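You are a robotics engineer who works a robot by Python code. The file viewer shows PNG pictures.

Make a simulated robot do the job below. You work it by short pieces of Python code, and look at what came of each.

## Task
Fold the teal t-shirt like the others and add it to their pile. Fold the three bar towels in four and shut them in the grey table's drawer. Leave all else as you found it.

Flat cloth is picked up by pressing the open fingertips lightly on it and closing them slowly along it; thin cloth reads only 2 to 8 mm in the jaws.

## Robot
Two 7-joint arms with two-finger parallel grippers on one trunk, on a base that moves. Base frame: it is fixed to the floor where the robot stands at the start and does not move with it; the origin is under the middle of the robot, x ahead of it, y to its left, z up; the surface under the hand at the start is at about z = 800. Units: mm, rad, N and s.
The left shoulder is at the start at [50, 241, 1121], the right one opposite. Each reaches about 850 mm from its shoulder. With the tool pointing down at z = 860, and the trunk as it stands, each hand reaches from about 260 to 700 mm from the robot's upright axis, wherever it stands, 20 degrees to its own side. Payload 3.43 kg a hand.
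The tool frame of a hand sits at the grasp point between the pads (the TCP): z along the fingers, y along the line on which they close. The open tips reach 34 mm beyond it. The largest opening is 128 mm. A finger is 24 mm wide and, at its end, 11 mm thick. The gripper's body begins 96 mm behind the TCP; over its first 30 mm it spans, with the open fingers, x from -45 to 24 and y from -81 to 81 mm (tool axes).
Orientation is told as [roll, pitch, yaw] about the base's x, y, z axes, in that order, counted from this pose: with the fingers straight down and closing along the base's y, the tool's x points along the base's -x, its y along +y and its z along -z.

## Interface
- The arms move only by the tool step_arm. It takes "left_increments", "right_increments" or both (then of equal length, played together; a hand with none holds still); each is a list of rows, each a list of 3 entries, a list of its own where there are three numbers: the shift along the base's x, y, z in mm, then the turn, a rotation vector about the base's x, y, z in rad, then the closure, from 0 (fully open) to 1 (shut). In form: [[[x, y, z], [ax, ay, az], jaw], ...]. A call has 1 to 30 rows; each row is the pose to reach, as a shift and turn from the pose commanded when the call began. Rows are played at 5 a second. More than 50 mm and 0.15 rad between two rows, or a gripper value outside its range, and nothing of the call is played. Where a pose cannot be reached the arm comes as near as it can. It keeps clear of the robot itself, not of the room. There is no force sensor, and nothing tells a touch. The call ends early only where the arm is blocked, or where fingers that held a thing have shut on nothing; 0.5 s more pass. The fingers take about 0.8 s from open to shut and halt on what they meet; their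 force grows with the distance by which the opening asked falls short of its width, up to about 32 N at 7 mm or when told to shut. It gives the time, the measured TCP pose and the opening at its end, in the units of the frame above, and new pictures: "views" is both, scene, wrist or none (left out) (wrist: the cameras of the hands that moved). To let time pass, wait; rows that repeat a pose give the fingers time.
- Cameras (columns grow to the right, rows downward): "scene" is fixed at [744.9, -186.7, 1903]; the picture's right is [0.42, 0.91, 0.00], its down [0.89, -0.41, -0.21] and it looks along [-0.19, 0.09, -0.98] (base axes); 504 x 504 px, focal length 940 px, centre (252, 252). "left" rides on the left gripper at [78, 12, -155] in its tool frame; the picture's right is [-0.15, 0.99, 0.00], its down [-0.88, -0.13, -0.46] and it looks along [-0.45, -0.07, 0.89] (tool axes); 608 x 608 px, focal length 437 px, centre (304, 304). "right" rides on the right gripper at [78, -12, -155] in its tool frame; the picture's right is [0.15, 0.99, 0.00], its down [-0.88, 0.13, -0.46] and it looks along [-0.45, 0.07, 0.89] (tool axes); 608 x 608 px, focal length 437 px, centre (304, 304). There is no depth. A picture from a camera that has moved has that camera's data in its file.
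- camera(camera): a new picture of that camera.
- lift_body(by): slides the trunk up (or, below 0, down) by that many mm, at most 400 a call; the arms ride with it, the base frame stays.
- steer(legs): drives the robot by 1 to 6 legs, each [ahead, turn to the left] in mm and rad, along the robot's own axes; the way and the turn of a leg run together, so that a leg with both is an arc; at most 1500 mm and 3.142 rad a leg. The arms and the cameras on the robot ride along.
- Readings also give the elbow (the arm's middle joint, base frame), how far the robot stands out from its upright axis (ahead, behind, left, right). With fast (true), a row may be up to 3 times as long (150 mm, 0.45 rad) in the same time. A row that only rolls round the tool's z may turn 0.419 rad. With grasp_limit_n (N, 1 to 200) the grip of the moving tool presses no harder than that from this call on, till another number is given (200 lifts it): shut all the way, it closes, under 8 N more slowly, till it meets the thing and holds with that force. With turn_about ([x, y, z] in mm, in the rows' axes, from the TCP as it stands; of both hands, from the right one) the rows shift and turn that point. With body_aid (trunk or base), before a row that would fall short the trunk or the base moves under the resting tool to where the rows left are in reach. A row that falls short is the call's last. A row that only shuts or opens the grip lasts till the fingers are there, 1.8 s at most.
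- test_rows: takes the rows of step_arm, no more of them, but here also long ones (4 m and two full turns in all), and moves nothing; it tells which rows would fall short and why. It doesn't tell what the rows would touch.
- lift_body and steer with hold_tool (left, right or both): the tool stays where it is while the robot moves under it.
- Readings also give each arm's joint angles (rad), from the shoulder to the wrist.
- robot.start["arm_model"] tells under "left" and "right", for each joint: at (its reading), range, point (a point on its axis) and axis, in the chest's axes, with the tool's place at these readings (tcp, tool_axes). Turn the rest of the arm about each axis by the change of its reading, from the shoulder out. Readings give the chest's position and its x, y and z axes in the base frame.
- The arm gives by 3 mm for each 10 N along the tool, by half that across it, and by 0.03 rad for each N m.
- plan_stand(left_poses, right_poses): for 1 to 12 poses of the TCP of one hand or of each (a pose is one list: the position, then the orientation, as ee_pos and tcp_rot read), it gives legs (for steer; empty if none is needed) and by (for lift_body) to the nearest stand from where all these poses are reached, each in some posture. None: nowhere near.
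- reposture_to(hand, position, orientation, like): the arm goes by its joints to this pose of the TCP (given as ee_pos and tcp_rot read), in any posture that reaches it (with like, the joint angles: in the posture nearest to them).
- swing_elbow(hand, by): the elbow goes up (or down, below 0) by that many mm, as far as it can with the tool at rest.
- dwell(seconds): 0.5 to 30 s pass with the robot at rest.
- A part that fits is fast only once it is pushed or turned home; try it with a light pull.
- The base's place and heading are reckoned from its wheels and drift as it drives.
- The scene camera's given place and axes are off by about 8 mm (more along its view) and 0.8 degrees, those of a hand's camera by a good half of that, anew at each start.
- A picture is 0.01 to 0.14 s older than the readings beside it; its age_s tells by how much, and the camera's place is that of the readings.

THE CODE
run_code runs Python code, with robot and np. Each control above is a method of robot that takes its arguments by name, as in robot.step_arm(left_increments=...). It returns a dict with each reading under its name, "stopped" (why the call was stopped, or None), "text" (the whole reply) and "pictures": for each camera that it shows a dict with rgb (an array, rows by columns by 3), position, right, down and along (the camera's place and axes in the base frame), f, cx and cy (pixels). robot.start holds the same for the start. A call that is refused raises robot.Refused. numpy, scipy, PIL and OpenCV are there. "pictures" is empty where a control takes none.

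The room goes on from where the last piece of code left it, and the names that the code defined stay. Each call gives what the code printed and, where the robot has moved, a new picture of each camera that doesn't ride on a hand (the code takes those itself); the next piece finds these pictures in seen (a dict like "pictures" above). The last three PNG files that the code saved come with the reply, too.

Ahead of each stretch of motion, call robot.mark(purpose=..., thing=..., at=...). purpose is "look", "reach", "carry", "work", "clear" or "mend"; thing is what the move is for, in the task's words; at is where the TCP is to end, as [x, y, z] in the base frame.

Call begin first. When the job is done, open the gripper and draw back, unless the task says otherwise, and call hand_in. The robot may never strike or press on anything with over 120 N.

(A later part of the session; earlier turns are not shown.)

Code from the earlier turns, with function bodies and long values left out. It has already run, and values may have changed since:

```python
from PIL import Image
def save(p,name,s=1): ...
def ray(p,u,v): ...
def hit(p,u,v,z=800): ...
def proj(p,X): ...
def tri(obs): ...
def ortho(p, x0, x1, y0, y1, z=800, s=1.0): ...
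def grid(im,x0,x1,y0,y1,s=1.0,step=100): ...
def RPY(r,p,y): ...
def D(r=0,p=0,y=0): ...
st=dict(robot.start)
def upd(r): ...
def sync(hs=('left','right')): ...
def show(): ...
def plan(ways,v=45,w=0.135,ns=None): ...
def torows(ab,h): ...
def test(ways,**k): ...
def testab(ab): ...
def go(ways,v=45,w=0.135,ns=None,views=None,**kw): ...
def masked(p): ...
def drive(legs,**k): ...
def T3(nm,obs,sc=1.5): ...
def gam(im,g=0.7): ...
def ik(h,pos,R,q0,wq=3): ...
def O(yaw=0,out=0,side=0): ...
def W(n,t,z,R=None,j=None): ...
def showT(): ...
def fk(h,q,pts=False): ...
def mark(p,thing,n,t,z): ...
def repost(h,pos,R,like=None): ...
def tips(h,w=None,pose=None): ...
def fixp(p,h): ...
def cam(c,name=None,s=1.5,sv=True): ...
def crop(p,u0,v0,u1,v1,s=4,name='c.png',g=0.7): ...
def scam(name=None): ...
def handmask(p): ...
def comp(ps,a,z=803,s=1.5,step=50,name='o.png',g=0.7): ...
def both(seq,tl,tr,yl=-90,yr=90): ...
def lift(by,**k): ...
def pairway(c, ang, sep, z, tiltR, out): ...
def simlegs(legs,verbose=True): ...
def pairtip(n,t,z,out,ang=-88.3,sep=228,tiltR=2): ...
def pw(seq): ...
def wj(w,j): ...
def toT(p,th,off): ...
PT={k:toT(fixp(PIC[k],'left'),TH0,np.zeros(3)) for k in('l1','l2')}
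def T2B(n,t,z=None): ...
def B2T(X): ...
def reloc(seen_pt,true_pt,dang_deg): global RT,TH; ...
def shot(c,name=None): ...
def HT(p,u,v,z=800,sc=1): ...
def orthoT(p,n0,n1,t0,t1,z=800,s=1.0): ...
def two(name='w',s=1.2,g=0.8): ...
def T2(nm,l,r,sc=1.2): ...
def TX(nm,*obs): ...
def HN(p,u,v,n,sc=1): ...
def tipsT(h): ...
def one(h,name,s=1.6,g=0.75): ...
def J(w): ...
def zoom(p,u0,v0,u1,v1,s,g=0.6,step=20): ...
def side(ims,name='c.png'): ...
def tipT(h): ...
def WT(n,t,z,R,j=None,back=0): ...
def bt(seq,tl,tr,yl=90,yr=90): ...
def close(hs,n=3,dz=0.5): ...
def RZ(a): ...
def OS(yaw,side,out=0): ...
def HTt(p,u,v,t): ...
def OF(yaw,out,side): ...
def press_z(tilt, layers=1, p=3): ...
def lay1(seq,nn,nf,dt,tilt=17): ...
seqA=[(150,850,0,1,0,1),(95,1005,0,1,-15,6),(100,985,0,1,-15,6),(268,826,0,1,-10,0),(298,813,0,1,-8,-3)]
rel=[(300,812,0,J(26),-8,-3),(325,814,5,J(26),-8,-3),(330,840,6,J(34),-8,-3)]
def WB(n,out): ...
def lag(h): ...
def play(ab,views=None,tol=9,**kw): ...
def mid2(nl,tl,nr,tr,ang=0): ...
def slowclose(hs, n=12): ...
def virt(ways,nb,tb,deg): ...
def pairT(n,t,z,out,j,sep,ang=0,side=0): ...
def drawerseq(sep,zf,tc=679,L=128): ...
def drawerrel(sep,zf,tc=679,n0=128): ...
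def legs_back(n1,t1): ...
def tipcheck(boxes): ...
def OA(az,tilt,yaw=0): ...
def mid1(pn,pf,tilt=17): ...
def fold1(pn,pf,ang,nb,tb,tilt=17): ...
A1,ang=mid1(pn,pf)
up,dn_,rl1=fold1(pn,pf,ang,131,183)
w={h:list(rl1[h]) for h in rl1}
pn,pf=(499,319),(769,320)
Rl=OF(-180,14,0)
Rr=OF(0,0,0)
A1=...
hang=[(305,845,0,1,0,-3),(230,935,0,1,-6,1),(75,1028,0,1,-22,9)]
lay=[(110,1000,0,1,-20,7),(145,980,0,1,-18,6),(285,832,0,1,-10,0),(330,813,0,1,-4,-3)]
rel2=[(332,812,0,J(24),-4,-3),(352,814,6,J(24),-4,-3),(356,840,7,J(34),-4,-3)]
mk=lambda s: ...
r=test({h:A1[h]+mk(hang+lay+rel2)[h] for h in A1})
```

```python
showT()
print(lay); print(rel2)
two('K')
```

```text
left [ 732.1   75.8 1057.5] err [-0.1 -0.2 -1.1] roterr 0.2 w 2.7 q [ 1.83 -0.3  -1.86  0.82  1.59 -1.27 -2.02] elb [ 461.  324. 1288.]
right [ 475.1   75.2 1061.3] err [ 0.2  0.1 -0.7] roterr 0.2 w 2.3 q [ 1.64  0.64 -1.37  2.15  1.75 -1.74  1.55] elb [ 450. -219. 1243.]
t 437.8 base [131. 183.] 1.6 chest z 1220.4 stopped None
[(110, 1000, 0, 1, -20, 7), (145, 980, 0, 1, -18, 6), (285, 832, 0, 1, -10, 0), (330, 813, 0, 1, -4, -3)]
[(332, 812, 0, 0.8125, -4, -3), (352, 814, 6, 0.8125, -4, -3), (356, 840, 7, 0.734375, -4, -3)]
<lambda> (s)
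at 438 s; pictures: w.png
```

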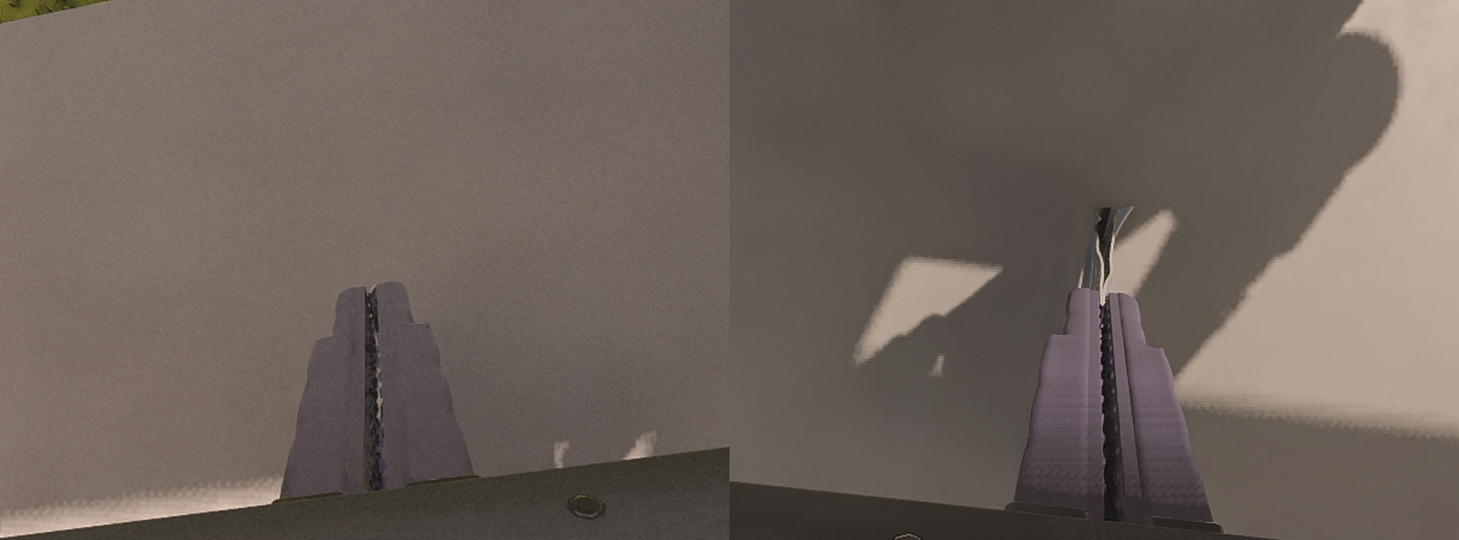

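```python
mark('mend','blue bar towel',630,330,847)
go(mk(lay),v=[16,16,20,12])
print(st['stopped'],st['left_grip_width'],st['right_grip_width'])
mark('clear','blue bar towel',632,400,934)
wy=mk(rel2)
wy['left']+=[WT(700,400,905,OF(-135,5,0),J(48)),WT(632,400,900,OF(-90,0,0),J(52))]
wy['right']+=[WT(540,170,905,OF(45,0,0),J(48)),WT(632,70,900,OF(90,0,0),J(52))]
go(wy,v=[10,9,14,40,40],ns=[2,0,0,0,0])
showT(); two('J'); comp([PT['S']],(440,840,40,400),z=803,s=2,g=.6)
```

```text
None 2.7 2.3
left [632.6 400.1 933.2] err [ 0.6 -0.1 -0.8] roterr 0.2 w 50.8 q [ 1.78  0.63 -2.03  1.57  1.75 -1.24 -0.73] elb [ 429.  600. 1264.]
right [632.   69.8 933.7] err [-0.1 -0.2 -0.3] roterr 0.1 w 50.4 q [ 1.52  0.51 -1.65  1.55  1.52 -1.46 -0.5 ] elb [ 471. -183. 1203.]
t 447.6 base [131. 183.] 1.6 chest z 1218.6 stopped None
at 448 s; pictures: scene, w.png, o.png
```

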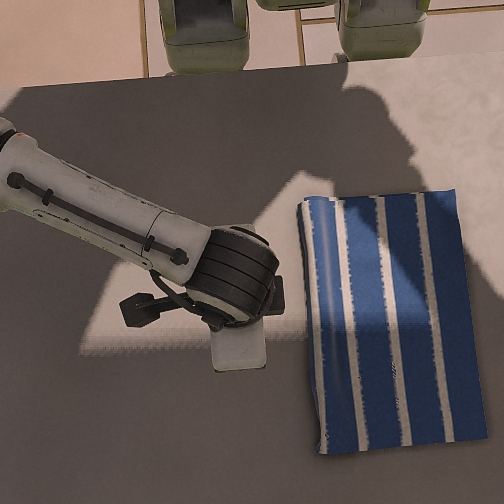

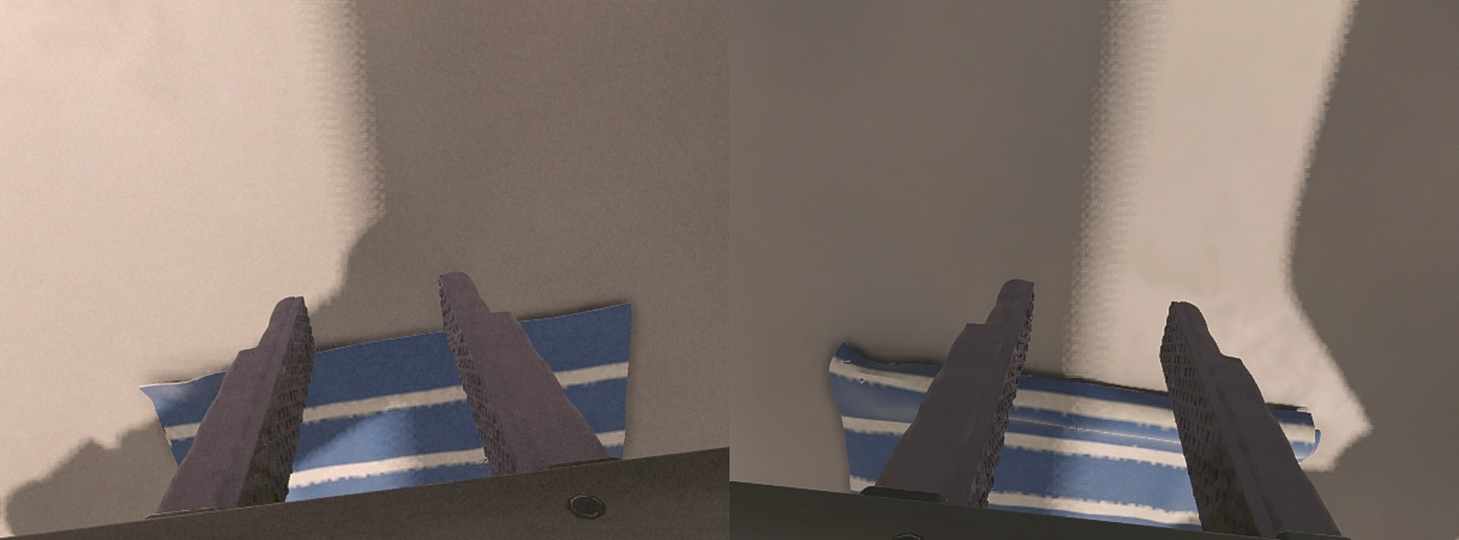

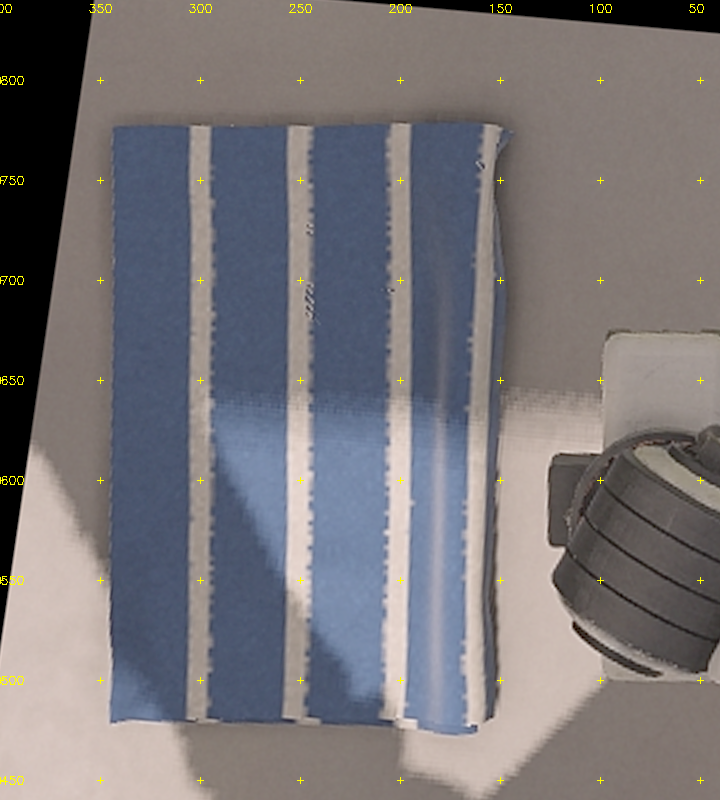

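```python
a=zoom(PT['R'],70,250,300,440,4,g=.55); b=zoom(PT['R'],340,280,540,420,4,g=.55)
side([a,b],'c.png')
c=zoom(PT['S'],280,180,380,260,8,g=.5); d=zoom(PT['S'],290,390,390,470,8,g=.5)
side([c,d],'d.png')
```

```text
at 448 s; pictures: c.png, d.png
```

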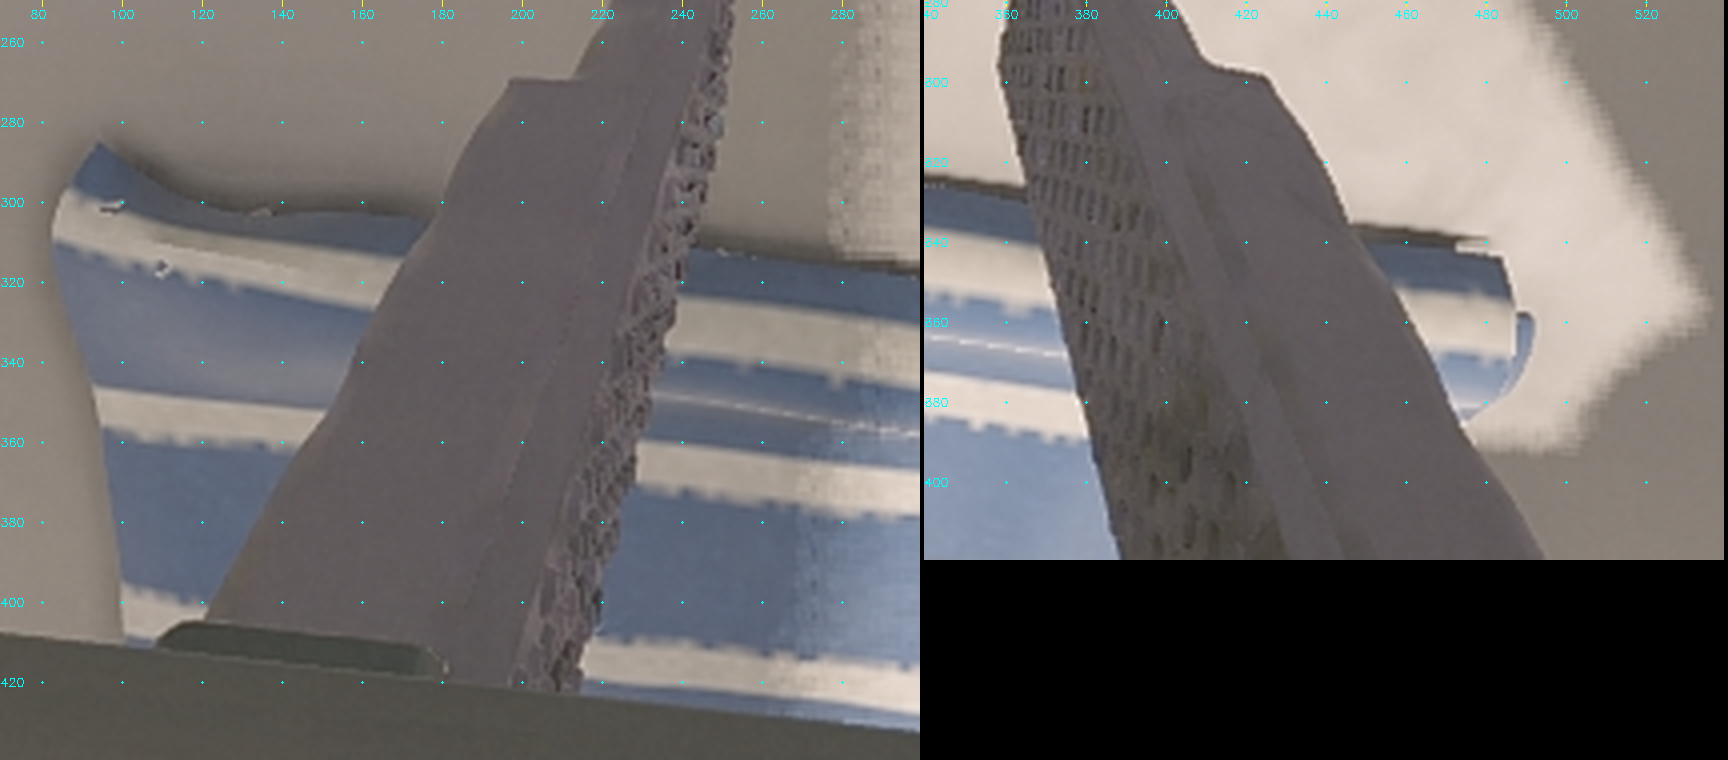

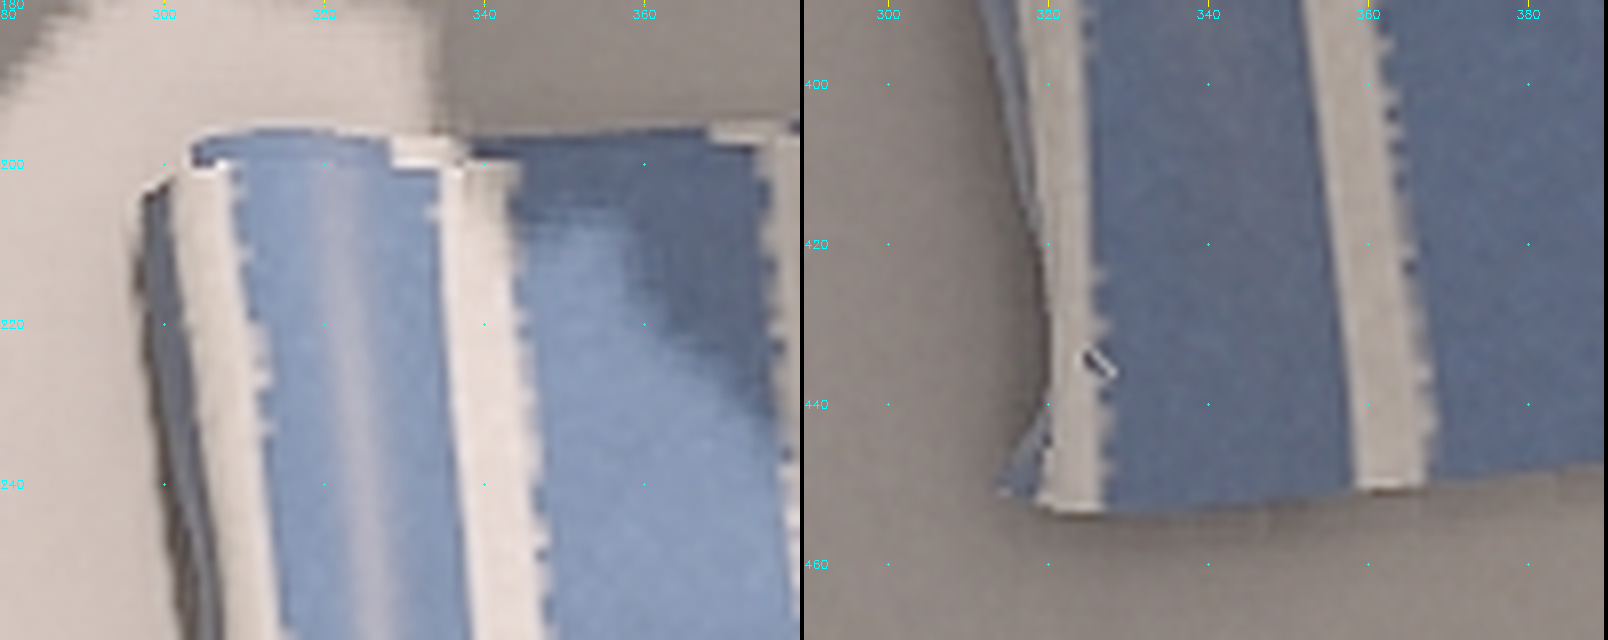

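```python
L,R=PT['L'],PT['R']
print('L near',HT(L,139,385,804,1.2),'L far',HT(L,631,303,804,1.2))
print('R far edge',HT(R,94,285,802),HT(R,84,300,812),' R near',HT(R,484,343,802),HT(R,487,360,812))
S=PT['S']
for u,v in[(455,189),(487,437),(305,198),(320,452)]: print(HT(S,u,v,804))
print(TX('far stripe',('R',84,305),('S',323,453)))
print(TX('near stripe',('R',487,362),('S',305,201)))
print(TX('near stripe2',('R',94,352),('S',362,450)))
```

```text
L near [475.8 337.7 804. ] L far [775.1 348.1 804. ]
R far edge [775.9 146.4 802. ] [779.1 154.1 812. ]  R near [481.5 151.6 802. ] [479.9 160.4 812. ]
[479.7 345.8 804. ]
[775.9 343.1 804. ]
[475.1 163.3 804. ]
[775.9 150.6 804. ]
far stripe [777. 153. 819.] [array([-0.9, -0.9]), array([ 0.5, -0.6])]
[776.60332162 153.34676765 819.05368411]
near stripe [481. 162. 813.] [array([-1. ,  0.2]), array([-0.4, -0.5])]
[480.5402625  161.86364188 812.91798976]
near stripe2 [777. 199. 810.] [array([-1.2, -0.9]), array([ 0.5, -0.9])]
[776.90957455 198.64155842 810.06076512]
at 448 s; pictures: none, as the robot has not moved
```

```python
mark('reach','blue bar towel',628,327,833)
Rl,Rr=O(-90),O(90)
wy={'left':[WT(626.5,332,850,Rl,J(50)),WT(626.5,326,818,Rl),WT(626.5,326,799.6,Rl)],'right':[WT(628.5,172,850,Rr,J(54)),WT(628.5,185,822,Rr),WT(628.5,185,798.3,Rr)]}
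r=test(wy,v=[40,20,10]); print(r['text'][:300])
if 'every row' in r['text']:
    go(wy,v=[40,20,10]); print(lag('left'),lag('right'))
    slowclose(['left','right'],11); showT(); two('J')
```

```text
8 rows: every row is in reach
every row is in reach
2.8492430219746487 3.701891255700723
left [627.5 325.6 836.3] err [ 0.8 -0.7  2.7] roterr 0.4 w 4.0 q [ 1.57  0.4  -2.06  1.43  1.65 -1.08 -0.59] elb [ 465.  538. 1210.]
right [628.4 186.6 836.1] err [0.4 1.5 3.8] roterr 0.3 w 3.6 q [ 1.33  0.13 -1.71  1.2   1.4  -1.33 -0.44] elb [ 488.  -69. 1145.]
t 455.0 base [131. 183.] 1.6 chest z 1220.3 stopped None
at 455 s; pictures: scene, w.png
```

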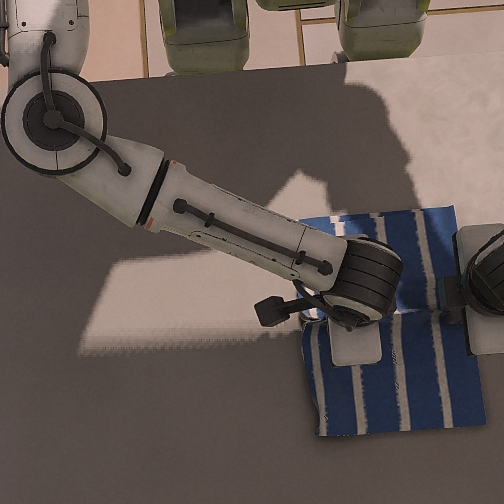

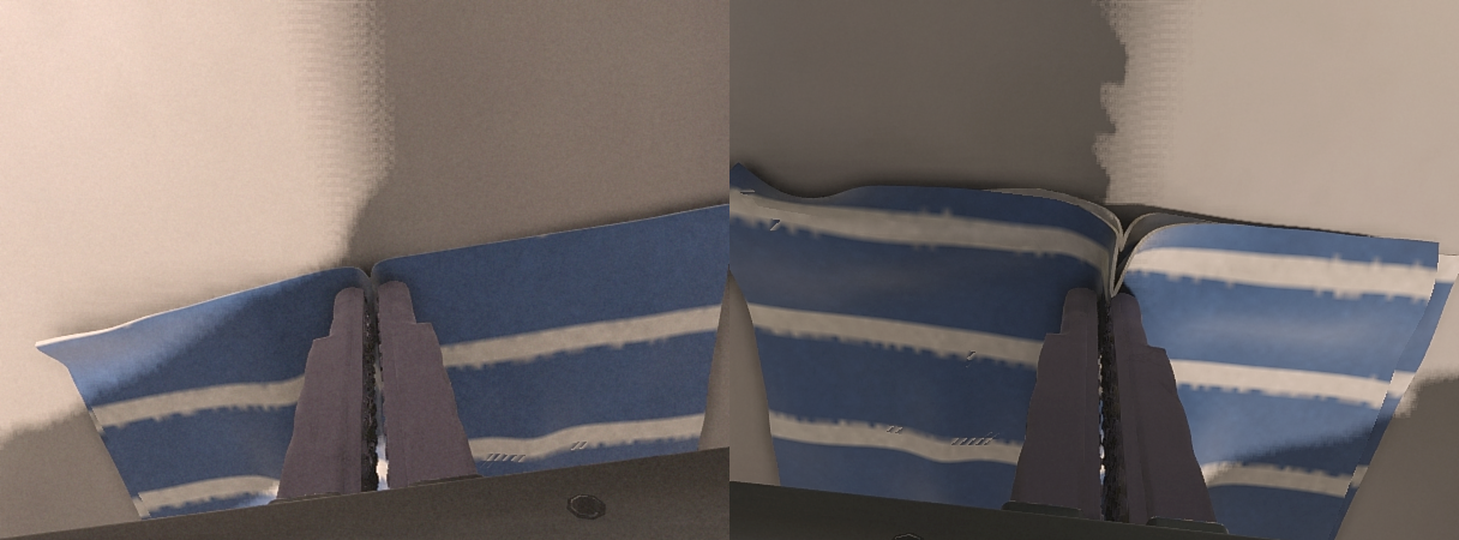

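```python
mark('work','blue bar towel',600,256,1009)
sep=142
go(pw([pairT(627.5,255.5,850,0,1,sep),pairT(600,256,975,0,1,sep)]),v=[14,30]); showT(); two('J')
```

```text
left [ 601.   326.5 1008.1] err [ 0.8 -0.8 -0.9] roterr 0.4 w 4.0 q [ 1.91  0.52 -1.95  1.68  1.85 -1.34 -0.53] elb [ 437.  571. 1306.]
right [ 600.1  185.  1008.3] err [ 0.1 -0.1 -0.7] roterr 0.3 w 3.6 q [ 1.63  0.22 -1.57  1.47  1.62 -1.59 -0.29] elb [ 495.  -96. 1239.]
t 457.4 base [131. 183.] 1.6 chest z 1221.3 stopped None
at 458 s; pictures: scene, w.png
```

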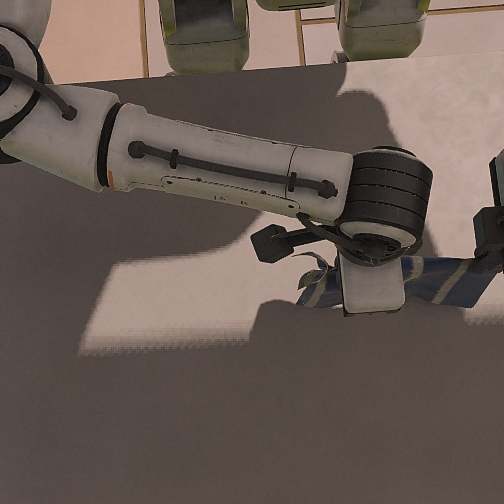

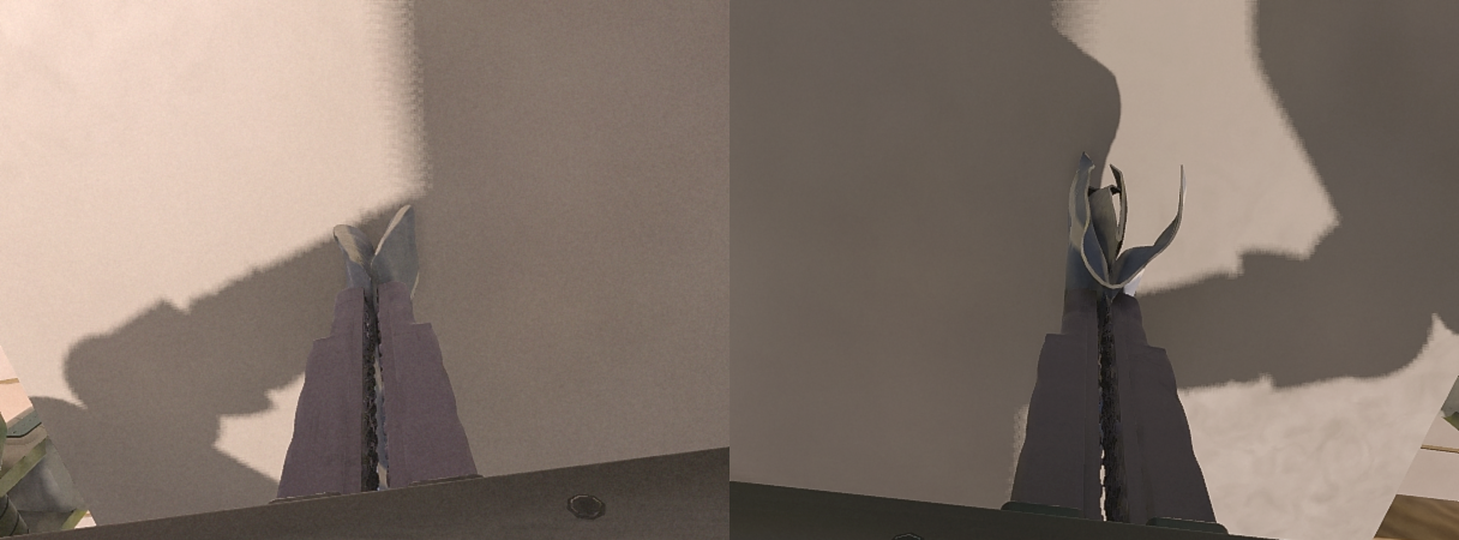

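```python
a=zoom(PT['R'],250,110,410,280,5,g=.55); b=zoom(PT['S'],280,230,504,330,4,g=.5); c=zoom(PT['L'],250,150,380,280,5,g=.55)
side([a,c],'c.png'); Image.fromarray(b).save('d.png')
simlegs([[-150,np.radians(69)],[135,0]])
```

```text
17 100 70.6
62 227 70.6
max hip n 274.0
at 458 s; pictures: c.png, d.png
```

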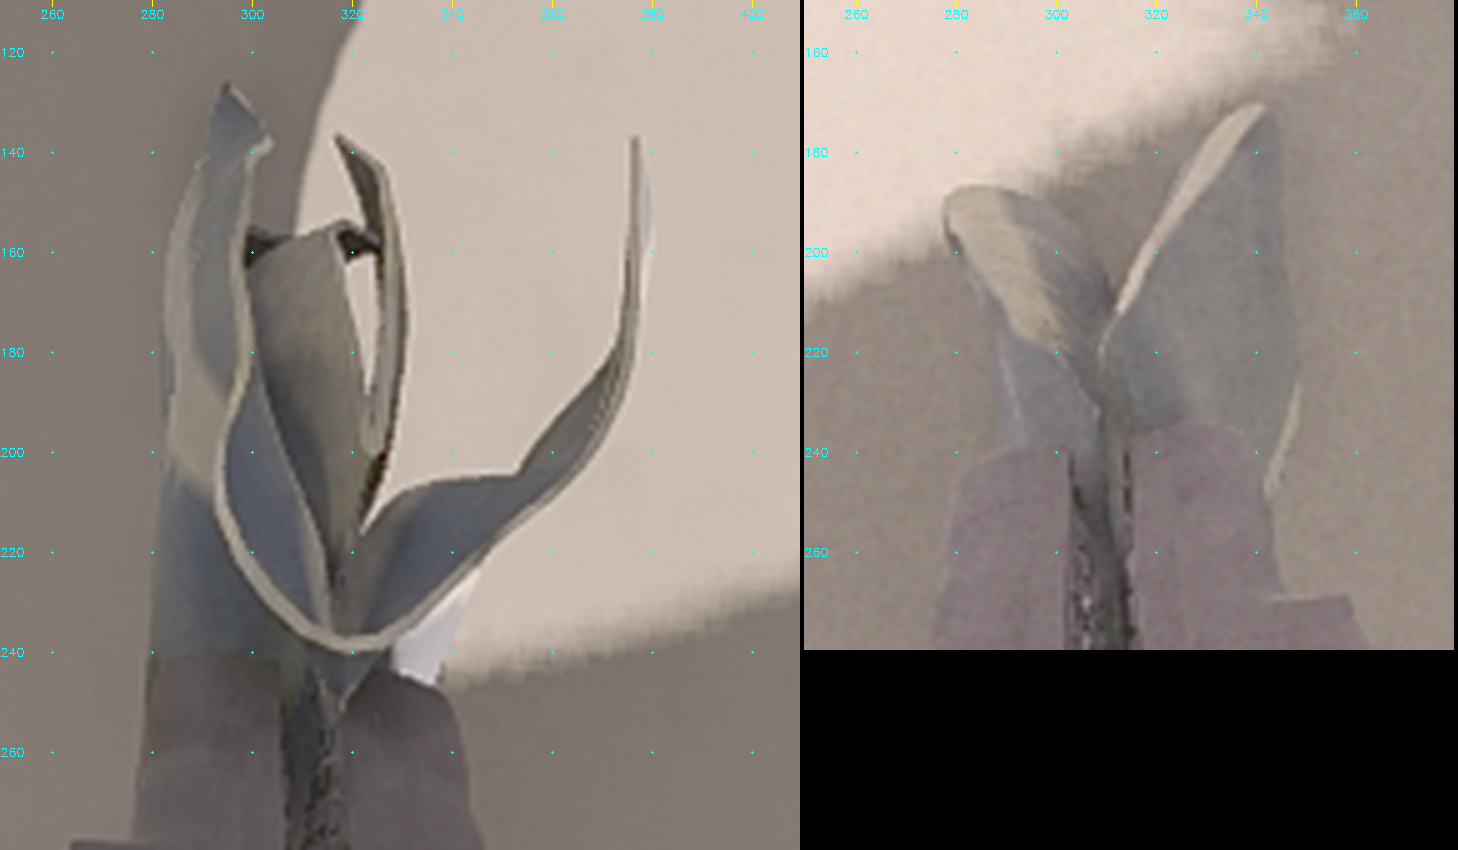

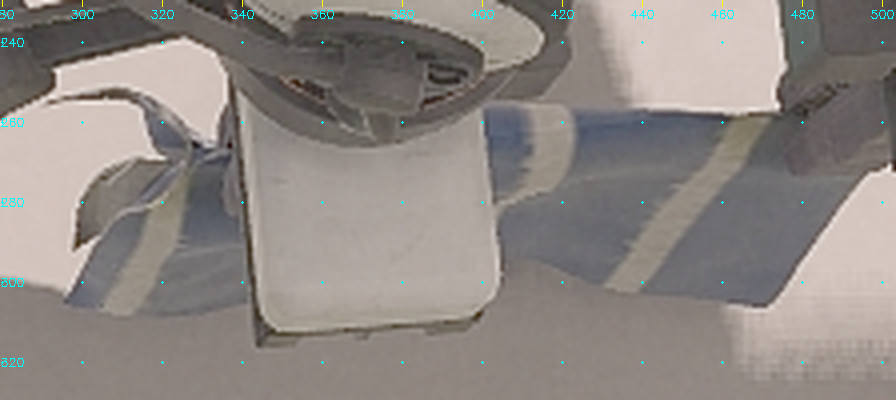

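```python
mark('carry','blue bar towel',150,690,1009)
r=drive([[-155,float(np.radians(68.5))],[135,0]]); showT(); two('J')
comp([PT['L']],(-50,450,450,1000),z=750,s=1.3,name='c.png'); 
```

```text
left [ 110.6  710.4 1007.7] err [0. 0. 0.] roterr 0.0 w 3.8 q [ 1.91  0.52 -1.95  1.68  1.85 -1.35 -0.52] elb [-177.  653. 1306.]
right [ 240.9  655.3 1008.3] err [0. 0. 0.] roterr 0.0 w 3.4 q [ 1.63  0.22 -1.57  1.47  1.62 -1.59 -0.29] elb [ 459.  449. 1239.]
t 462.4 base [ 60. 223.] 68.8 chest z 1221.3 stopped None
at 463 s; pictures: scene, w.png, c.png
```

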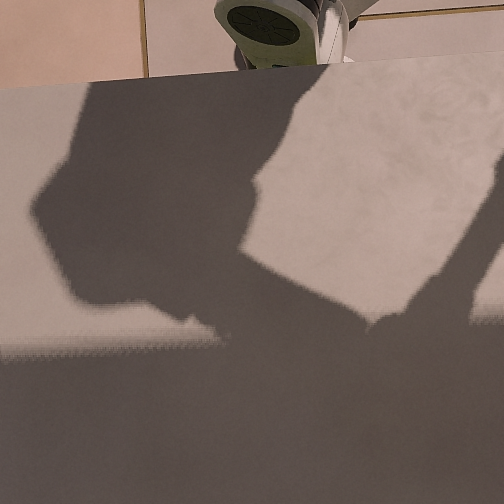

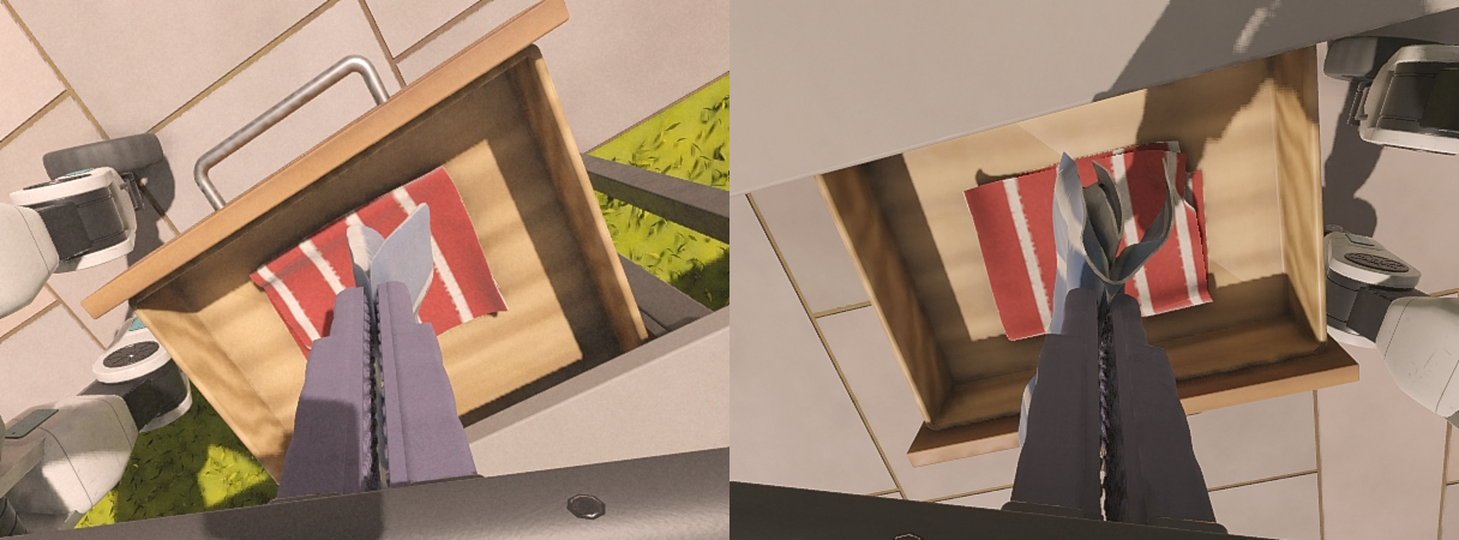

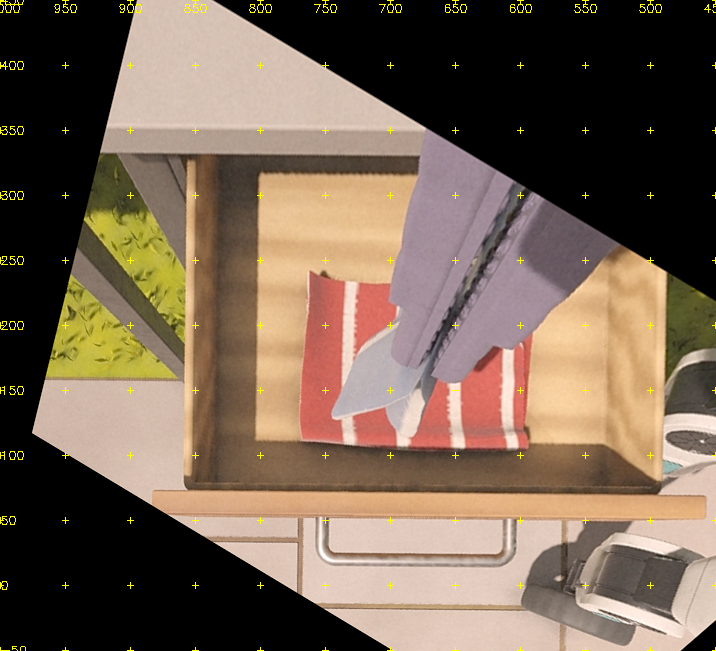

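```python
L,R=PT['L'],PT['R']; ox=729.6
print('table edge R',[HT(R,u-ox,v,800,1.2) for u,v in[(735,194),(1000,124),(1320,41),(1450,8)]])
print('table edge L',[HT(L,u,v,800,1.2) for u,v in[(472,443),(725,326)]])
T2('panel left',(568,17),(906,455)); 
print('rim R',[HT(R,u-ox,v,750,1.2) for u,v in[(817,175),(930,425),(1325,45),(1328,342)]])
print('rim L',[HT(L,u,v,750,1.2) for u,v in[(538,46),(646,342),(130,305),(275,477)]])
T2('red far-left',(507,310),(964,191)); T2('red near-left',(444,166),(1008,340)); T2('red near-right',(250,274),(1212,302))
print('red far-right',HT(R,1178-ox,141,675,1.2),HT(R,1202-ox,170,675,1.2))
```

```text
table edge R [array([319.8, 883.3, 800. ]), array([316.6, 697.6, 800. ]), array([312.4, 499.1, 800. ]), array([310.4, 425.3, 800. ])]
table edge L [array([313.4, 685.4, 800. ]), array([314. , 895.4, 800. ])]
panel left [ 72. 878. 767.] [array([ 1.7, -0.3]), array([ 1.1, -0.1])]
rim R [array([317.4, 850.3, 750. ]), array([ 88.2, 853.8, 750. ]), array([308.7, 477.3, 750. ]), array([ 83.5, 486.9, 750. ])]
rim L [array([ 77.4, 859. , 750. ]), array([331.4, 853.2, 750. ]), array([ 75. , 492.4, 750. ]), array([287.1, 489.5, 750. ])]
red far-left [274. 765. 685.] [array([0.5, 0. ]), array([0.5, 0. ])]
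red near-left [125. 774. 679.] [array([ 1.2, -0.1]), array([1. , 0.1])]
red near-right [116. 569. 680.] [array([-0.1,  0.1]), array([-0.1, -0. ])]
red far-right [266.4 574.9 675. ] [238.  558.7 675. ]
at 463 s; pictures: none, as the robot has not moved
```

```python
reloc((315,672),(303,679),-0.9); showT()
tc=693; zf=678
sq=[pairT(205,690,950,0,1,sep,35),pairT(245,tc,900,0,1,sep,0),pairT(265,tc,zf+146,0,1,sep)]
dr=[pairT(256,tc,zf+128,0,1,sep),pairT(154,tc,zf+31,10,1,sep),pairT(126,tc,zf+15,14,1,sep)]
rl_=drawerrel(sep,zf,tc,126)
r=test(pw(sq+dr+rl_),v=60); print(r['text'][:400])
if 'every row' in r['text']:
    mark('carry','blue bar towel',265,tc,zf+180)
    go(pw(sq),v=[35,30,22],w=0.11); showT(); two('J')
```

```text
left [  98.   714.1 1007.7] err [0. 0. 0.] roterr 0.0 w 3.8 q [ 1.91  0.52 -1.95  1.68  1.85 -1.35 -0.52] elb [-189.  652. 1306.]
right [ 229.2  661.2 1008.3] err [0. 0. 0.] roterr 0.0 w 3.4 q [ 1.63  0.22 -1.57  1.47  1.62 -1.59 -0.29] elb [ 451.  459. 1239.]
t 462.4 base [ 55. 226.] 69.7 chest z 1221.3 stopped None
26 rows: right hand would fall short: row 17 (row 17: the arm would meet the robot's body; short by 9.0 mm and 0.017 rad; another posture of the arm reaches the last pose; with body_aid the robot looks for a place from which the rows are in reach)
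right hand would fall short: row 17 (row 17: the arm would meet the robot's body; short by 9.0 mm and 0.017 rad; another posture of the arm reaches the last pose; with body_aid the robot looks for a place from which the rows are in reach)
at 465 s; pictures: scene
```

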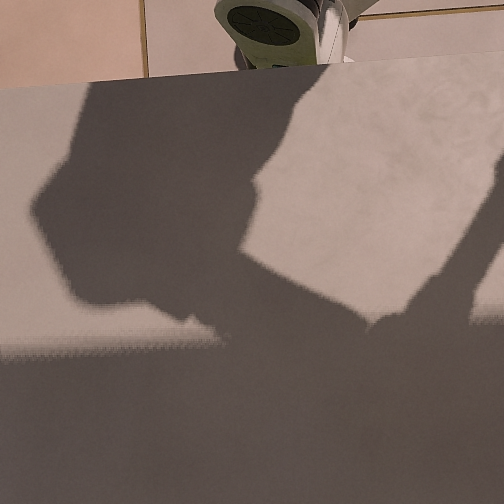

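```python
def pairS(n,t,z,out,j,sep,ang=0,sl=0,sr=0):
    a=np.radians(ang); d=np.array([-np.sin(a),np.cos(a)])*sep/2
    return WT(n+d[0],t+d[1],z,RZ(ang)*OF(-90,out,sl),j),WT(n-d[0],t-d[1],z,RZ(ang)*OF(90,out,sr),j)
def dseq(sep,zf,tc,n0=126,sl=0,sr=0):
    P=lambda n,z,o,j,k=1,**kw: pairS(n,tc,z,o,j,sep,0,sl*k,sr*k)
    sq=[pairS(205,tc-3,950,0,1,sep,35),P(245,900,0,1,0),P(265,zf+146,0,1,.3)]
    dr=[P(256,zf+128,0,1,.4),P(n0+28,zf+31,10,1),P(n0,zf+15,14,1)]
    rl=[P(n0,zf+14,9,J(24)),P(n0-15,zf+17,2,J(24)),P(n0-14,zf+42,0,J(26)),P(150,820,0,J(50)),pairS(190,tc-10,930,0,J(100),sep+50,25)]
    return sq,dr,rl
for k in range(3,12):
    r=test(pw((sq+dr+rl_)[:k]),v=60); print(k,r['text'][:110].replace('\n',' '))
for sl,sr in[(-5,0),(0,5),(-5,5),(0,-5),(-8,-5)]:
    a,b,c=dseq(sep,zf,tc,126,sl,sr); r=test(pw(a+b+c),v=60); print(sl,sr,r['text'][:130].replace('\n',' '))
```

```text
12 rows: every row is in reach
3 every row is in reach
13 rows: every row is in reach
4 every row is in reach
16 rows: every row is in reach
5 every row is in reach
17 rows: right hand would fall short: row 17 (row 17: the arm would meet the robot's body; short by 9.0 mm and 0.017 rad; the last pose is in reach with the trunk moved by -50.0 mm; with body_aid the robot looks for a place from which the rows are in reach)
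6 right hand would fall short: row 17 (row 17: the arm would meet the robot's body; short by 9.0 mm and 0.017 ra
18 rows: right hand would fall short: row 17 (row 17: the arm would meet the robot's body; short by 9.0 mm and 0.017 rad; another posture of the arm reaches the last pose; with body_aid the robot looks for a place from which the rows are in reach)
7 right hand would fall short: row 17 (row 17: the arm would meet the robot's body; short by 9.0 mm and 0.017 ra
19 rows: right hand would fall short: row 17 (row 17: the arm would meet the robot's body; short by 9.0 mm and 0.017 rad; another posture of the arm reaches the last pose; with body_aid the robot looks for a place from which the rows are in reach)
8 right hand would fall short: row 17 (row 17: the arm would meet the robot's body; short by 9.0 mm and 0.017 ra
20 rows: right hand would fall short: row 17 (row 17: the arm would meet the robot's body; short by 9.0 mm and 0.017 rad; another posture of the arm reaches the last pose; with body_aid the robot looks for a place from which the rows are in reach)
9 right hand would fall short: row 17 (row 17: the arm would meet the robot's body; short by 9.0 mm and 0.017 ra
22 rows: right hand would fall short: row 17 (row 17: the arm would meet the robot's body; short by 9.0 mm and 0.017 rad; another posture of the arm reaches the last pose; with body_aid the robot looks for a place from which the rows are in reach)
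10 right hand would fall short: row 17 (row 17: the arm would meet the robot's body; short by 9.0 mm and 0.017 ra
26 rows: right hand would fall short: row 17 (row 17: the arm would meet the robot's body; short by 9.0 mm and 0.017 rad; another posture of the arm reaches the last pose; with body_aid the robot looks for a place from which the rows are in reach)
11 right hand would fall short: row 17 (row 17: the arm would meet the robot's body; short by 9.0 mm and 0.017 ra
26 rows: right hand would fall short: row 17 (row 17: the arm would meet the robot's body; short by 9.0 mm and 0.017 rad; another posture of the arm reaches the last pose; with body_aid the robot looks for a place from which the rows are in reach)
-5 0 right hand would fall short: row 17 (row 17: the arm would meet the robot's body; short by 9.0 mm and 0.017 rad; another posture o
26 rows: every row is in reach
0 5 every row is in reach
26 rows: every row is in reach
-5 5 every row is in reach
26 rows: right hand would fall short: row 17, 18 (row 17: the arm would meet the robot's body; short by 20.0 mm and 0.035 rad; another posture of the arm reaches the last pose; with body_aid the robot looks for a place from which the rows are in reach)
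0 -5 right hand would fall short: row 17, 18 (row 17: the arm would meet the robot's body; short by 20.0 mm and 0.035 rad; another post
26 rows: right hand would fall short: row 17, 18 (row 17: the arm would meet the robot's body; short by 20.0 mm and 0.035 rad; another posture of the arm reaches the last pose; with body_aid the robot looks for a place from which the rows are in reach)
-8 -5 right hand would fall short: row 17, 18 (row 17: the arm would meet the robot's body; short by 20.0 mm and 0.035 rad; another post
at 465 s; pictures: scene
```

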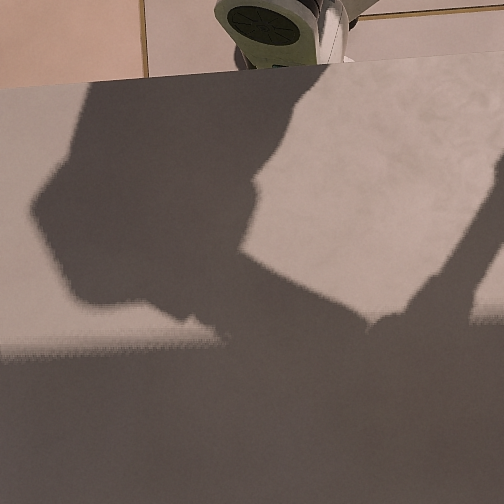

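```python
sq,dr,rl_=dseq(sep,zf,tc,126,0,5)
mark('carry','blue bar towel',265,tc,zf+180)
go(pw(sq),v=[35,30,22],w=0.11); showT(); two('J')
```

```text
left [264.3 763.4 858.1] err [-0.9 -0.3  0.1] roterr 0.1 w 3.8 q [ 1.43 -0.16 -1.88  0.58  1.74 -1.3  -2.04] elb [  15.  614. 1172.]
right [265.1 621.4 858.4] err [0.2 0.2 0.4] roterr 0.2 w 3.4 q [ 1.39  0.37 -1.74  1.64  1.36 -1.33  0.95] elb [ 490.  427. 1164.]
t 469.0 base [ 56. 227.] 69.7 chest z 1220.5 stopped None
at 469 s; pictures: scene, w.png
```

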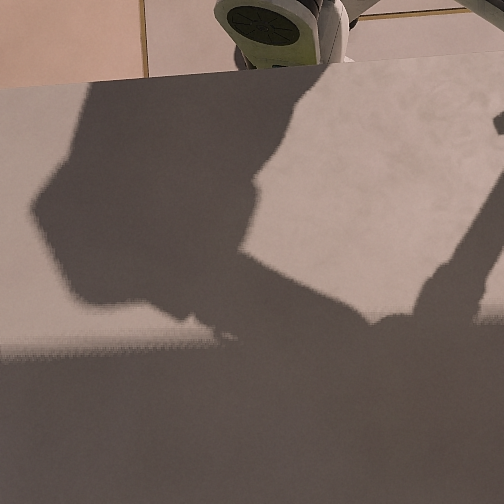

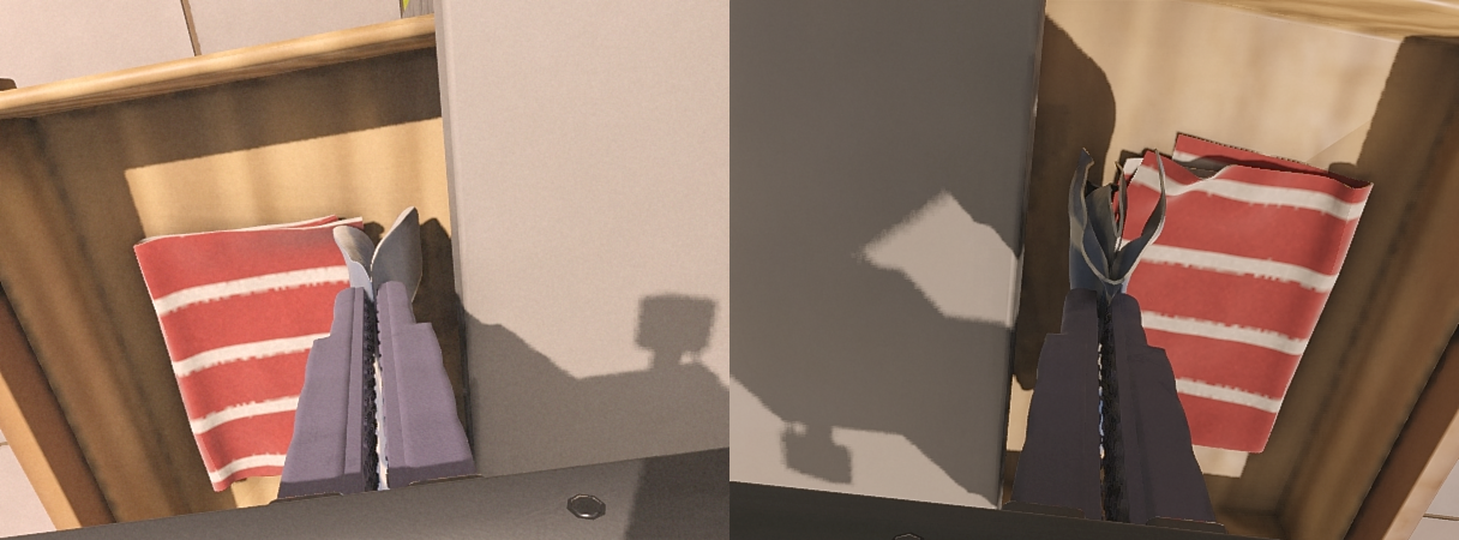

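```python
P=lambda n,z,o,j,k=1: pairS(n,tc,z,o,j,sep,0,0,5*k)
dr=[P(264,zf+132,3,1,.4),P(228,zf+113,7,1,.6),P(156,zf+36,11,1),P(126,zf+16,14,1)]
r=test(pw(dr+rl_),v=60); print(r['text'][:200])
if 'every row' in r['text']:
    mark('carry','blue bar towel',118,tc,zf+49)
    go(pw(dr),v=[12,14,18,12]); showT(); print(lag('left'),lag('right')); two('J')
```

```text
14 rows: every row is in reach
every row is in reach
left [117.9 763.6 727.6] err [-0.  -0.5  0.6] roterr 0.4 w 3.8 q [ 1.25  0.43 -1.96  1.17  1.61 -0.77 -2.04] elb [-161.  652. 1124.]
right [117.3 619.1 727.2] err [-0.4  0.1  0.3] roterr 0.2 w 3.4 q [ 1.11 -0.27 -1.97  1.06  1.1  -1.34  1.2 ] elb [ 296.  467. 1085.]
t 473.6 base [ 56. 227.] 69.7 chest z 1221.7 stopped None
0.7737139929410918 0.5574173950975505
at 474 s; pictures: scene, w.png
```

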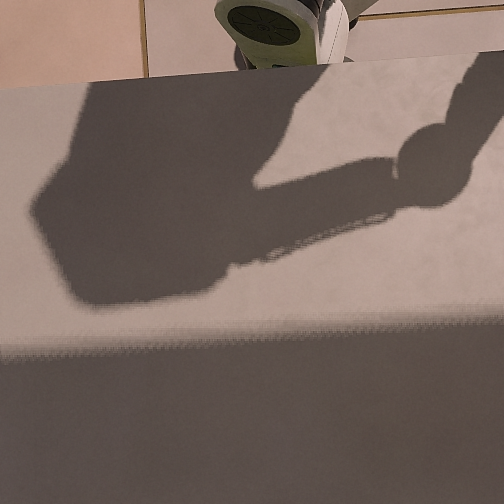

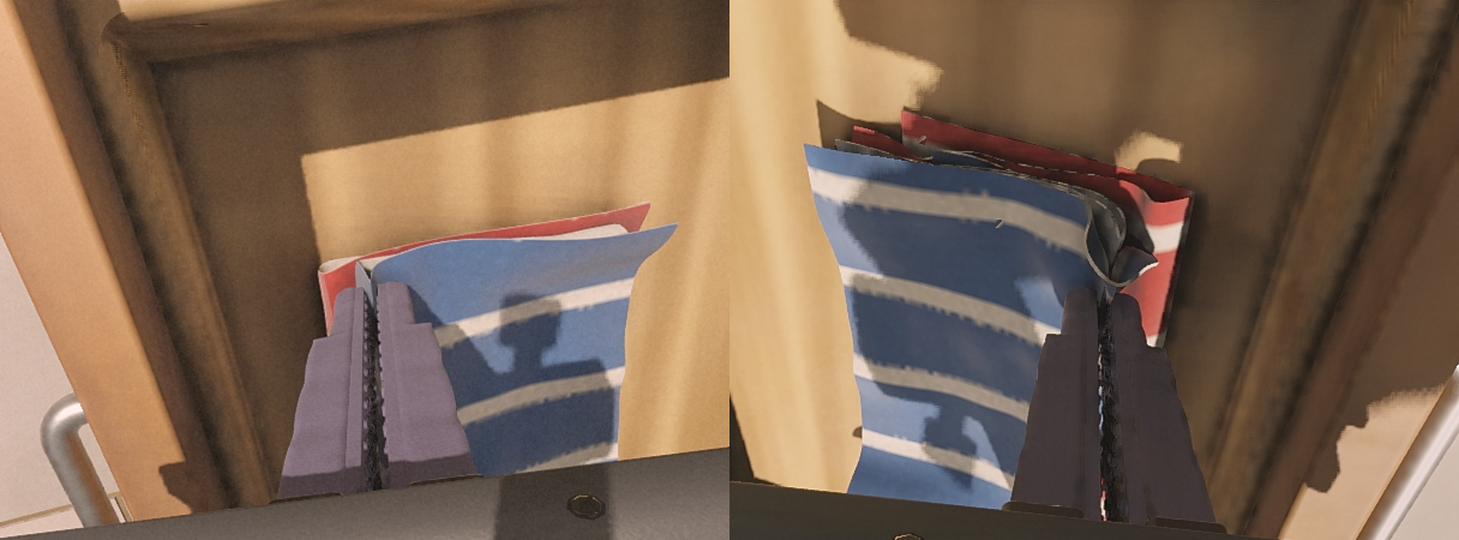

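```python
mark('clear','blue bar towel',190,tc-10,964)
rl_[0]=P(126,zf+15,9,J(24)); rl_[1]=P(111,zf+18,2,J(24))
go(pw(rl_),v=[10,8,14,35,40],ns=[2,0,0,0,0]); showT(); two('J')
a=comp([PT['L']],(40,340,480,880),z=690,s=2,name=None); b=comp([PT['R']],(40,340,480,880),z=690,s=2,name=None); side([a,b],'c.png')
```

```text
left [149.6 769.9 963.9] err [ 0.2 -0.2 -0.1] roterr 0.2 w 100.2 q [ 1.72  0.32 -1.9   1.28  1.79 -1.35 -1.44] elb [-124.  663. 1262.]
right [230.6 595.8 964.4] err [-0.  -0.2  0.4] roterr 0.2 w 100.4 q [ 1.55  0.35 -1.62  1.78  1.54 -1.52  0.64] elb [ 485.  437. 1215.]
t 477.0 base [ 56. 227.] 69.7 chest z 1222.1 stopped None
at 477 s; pictures: scene, w.png, c.png
```

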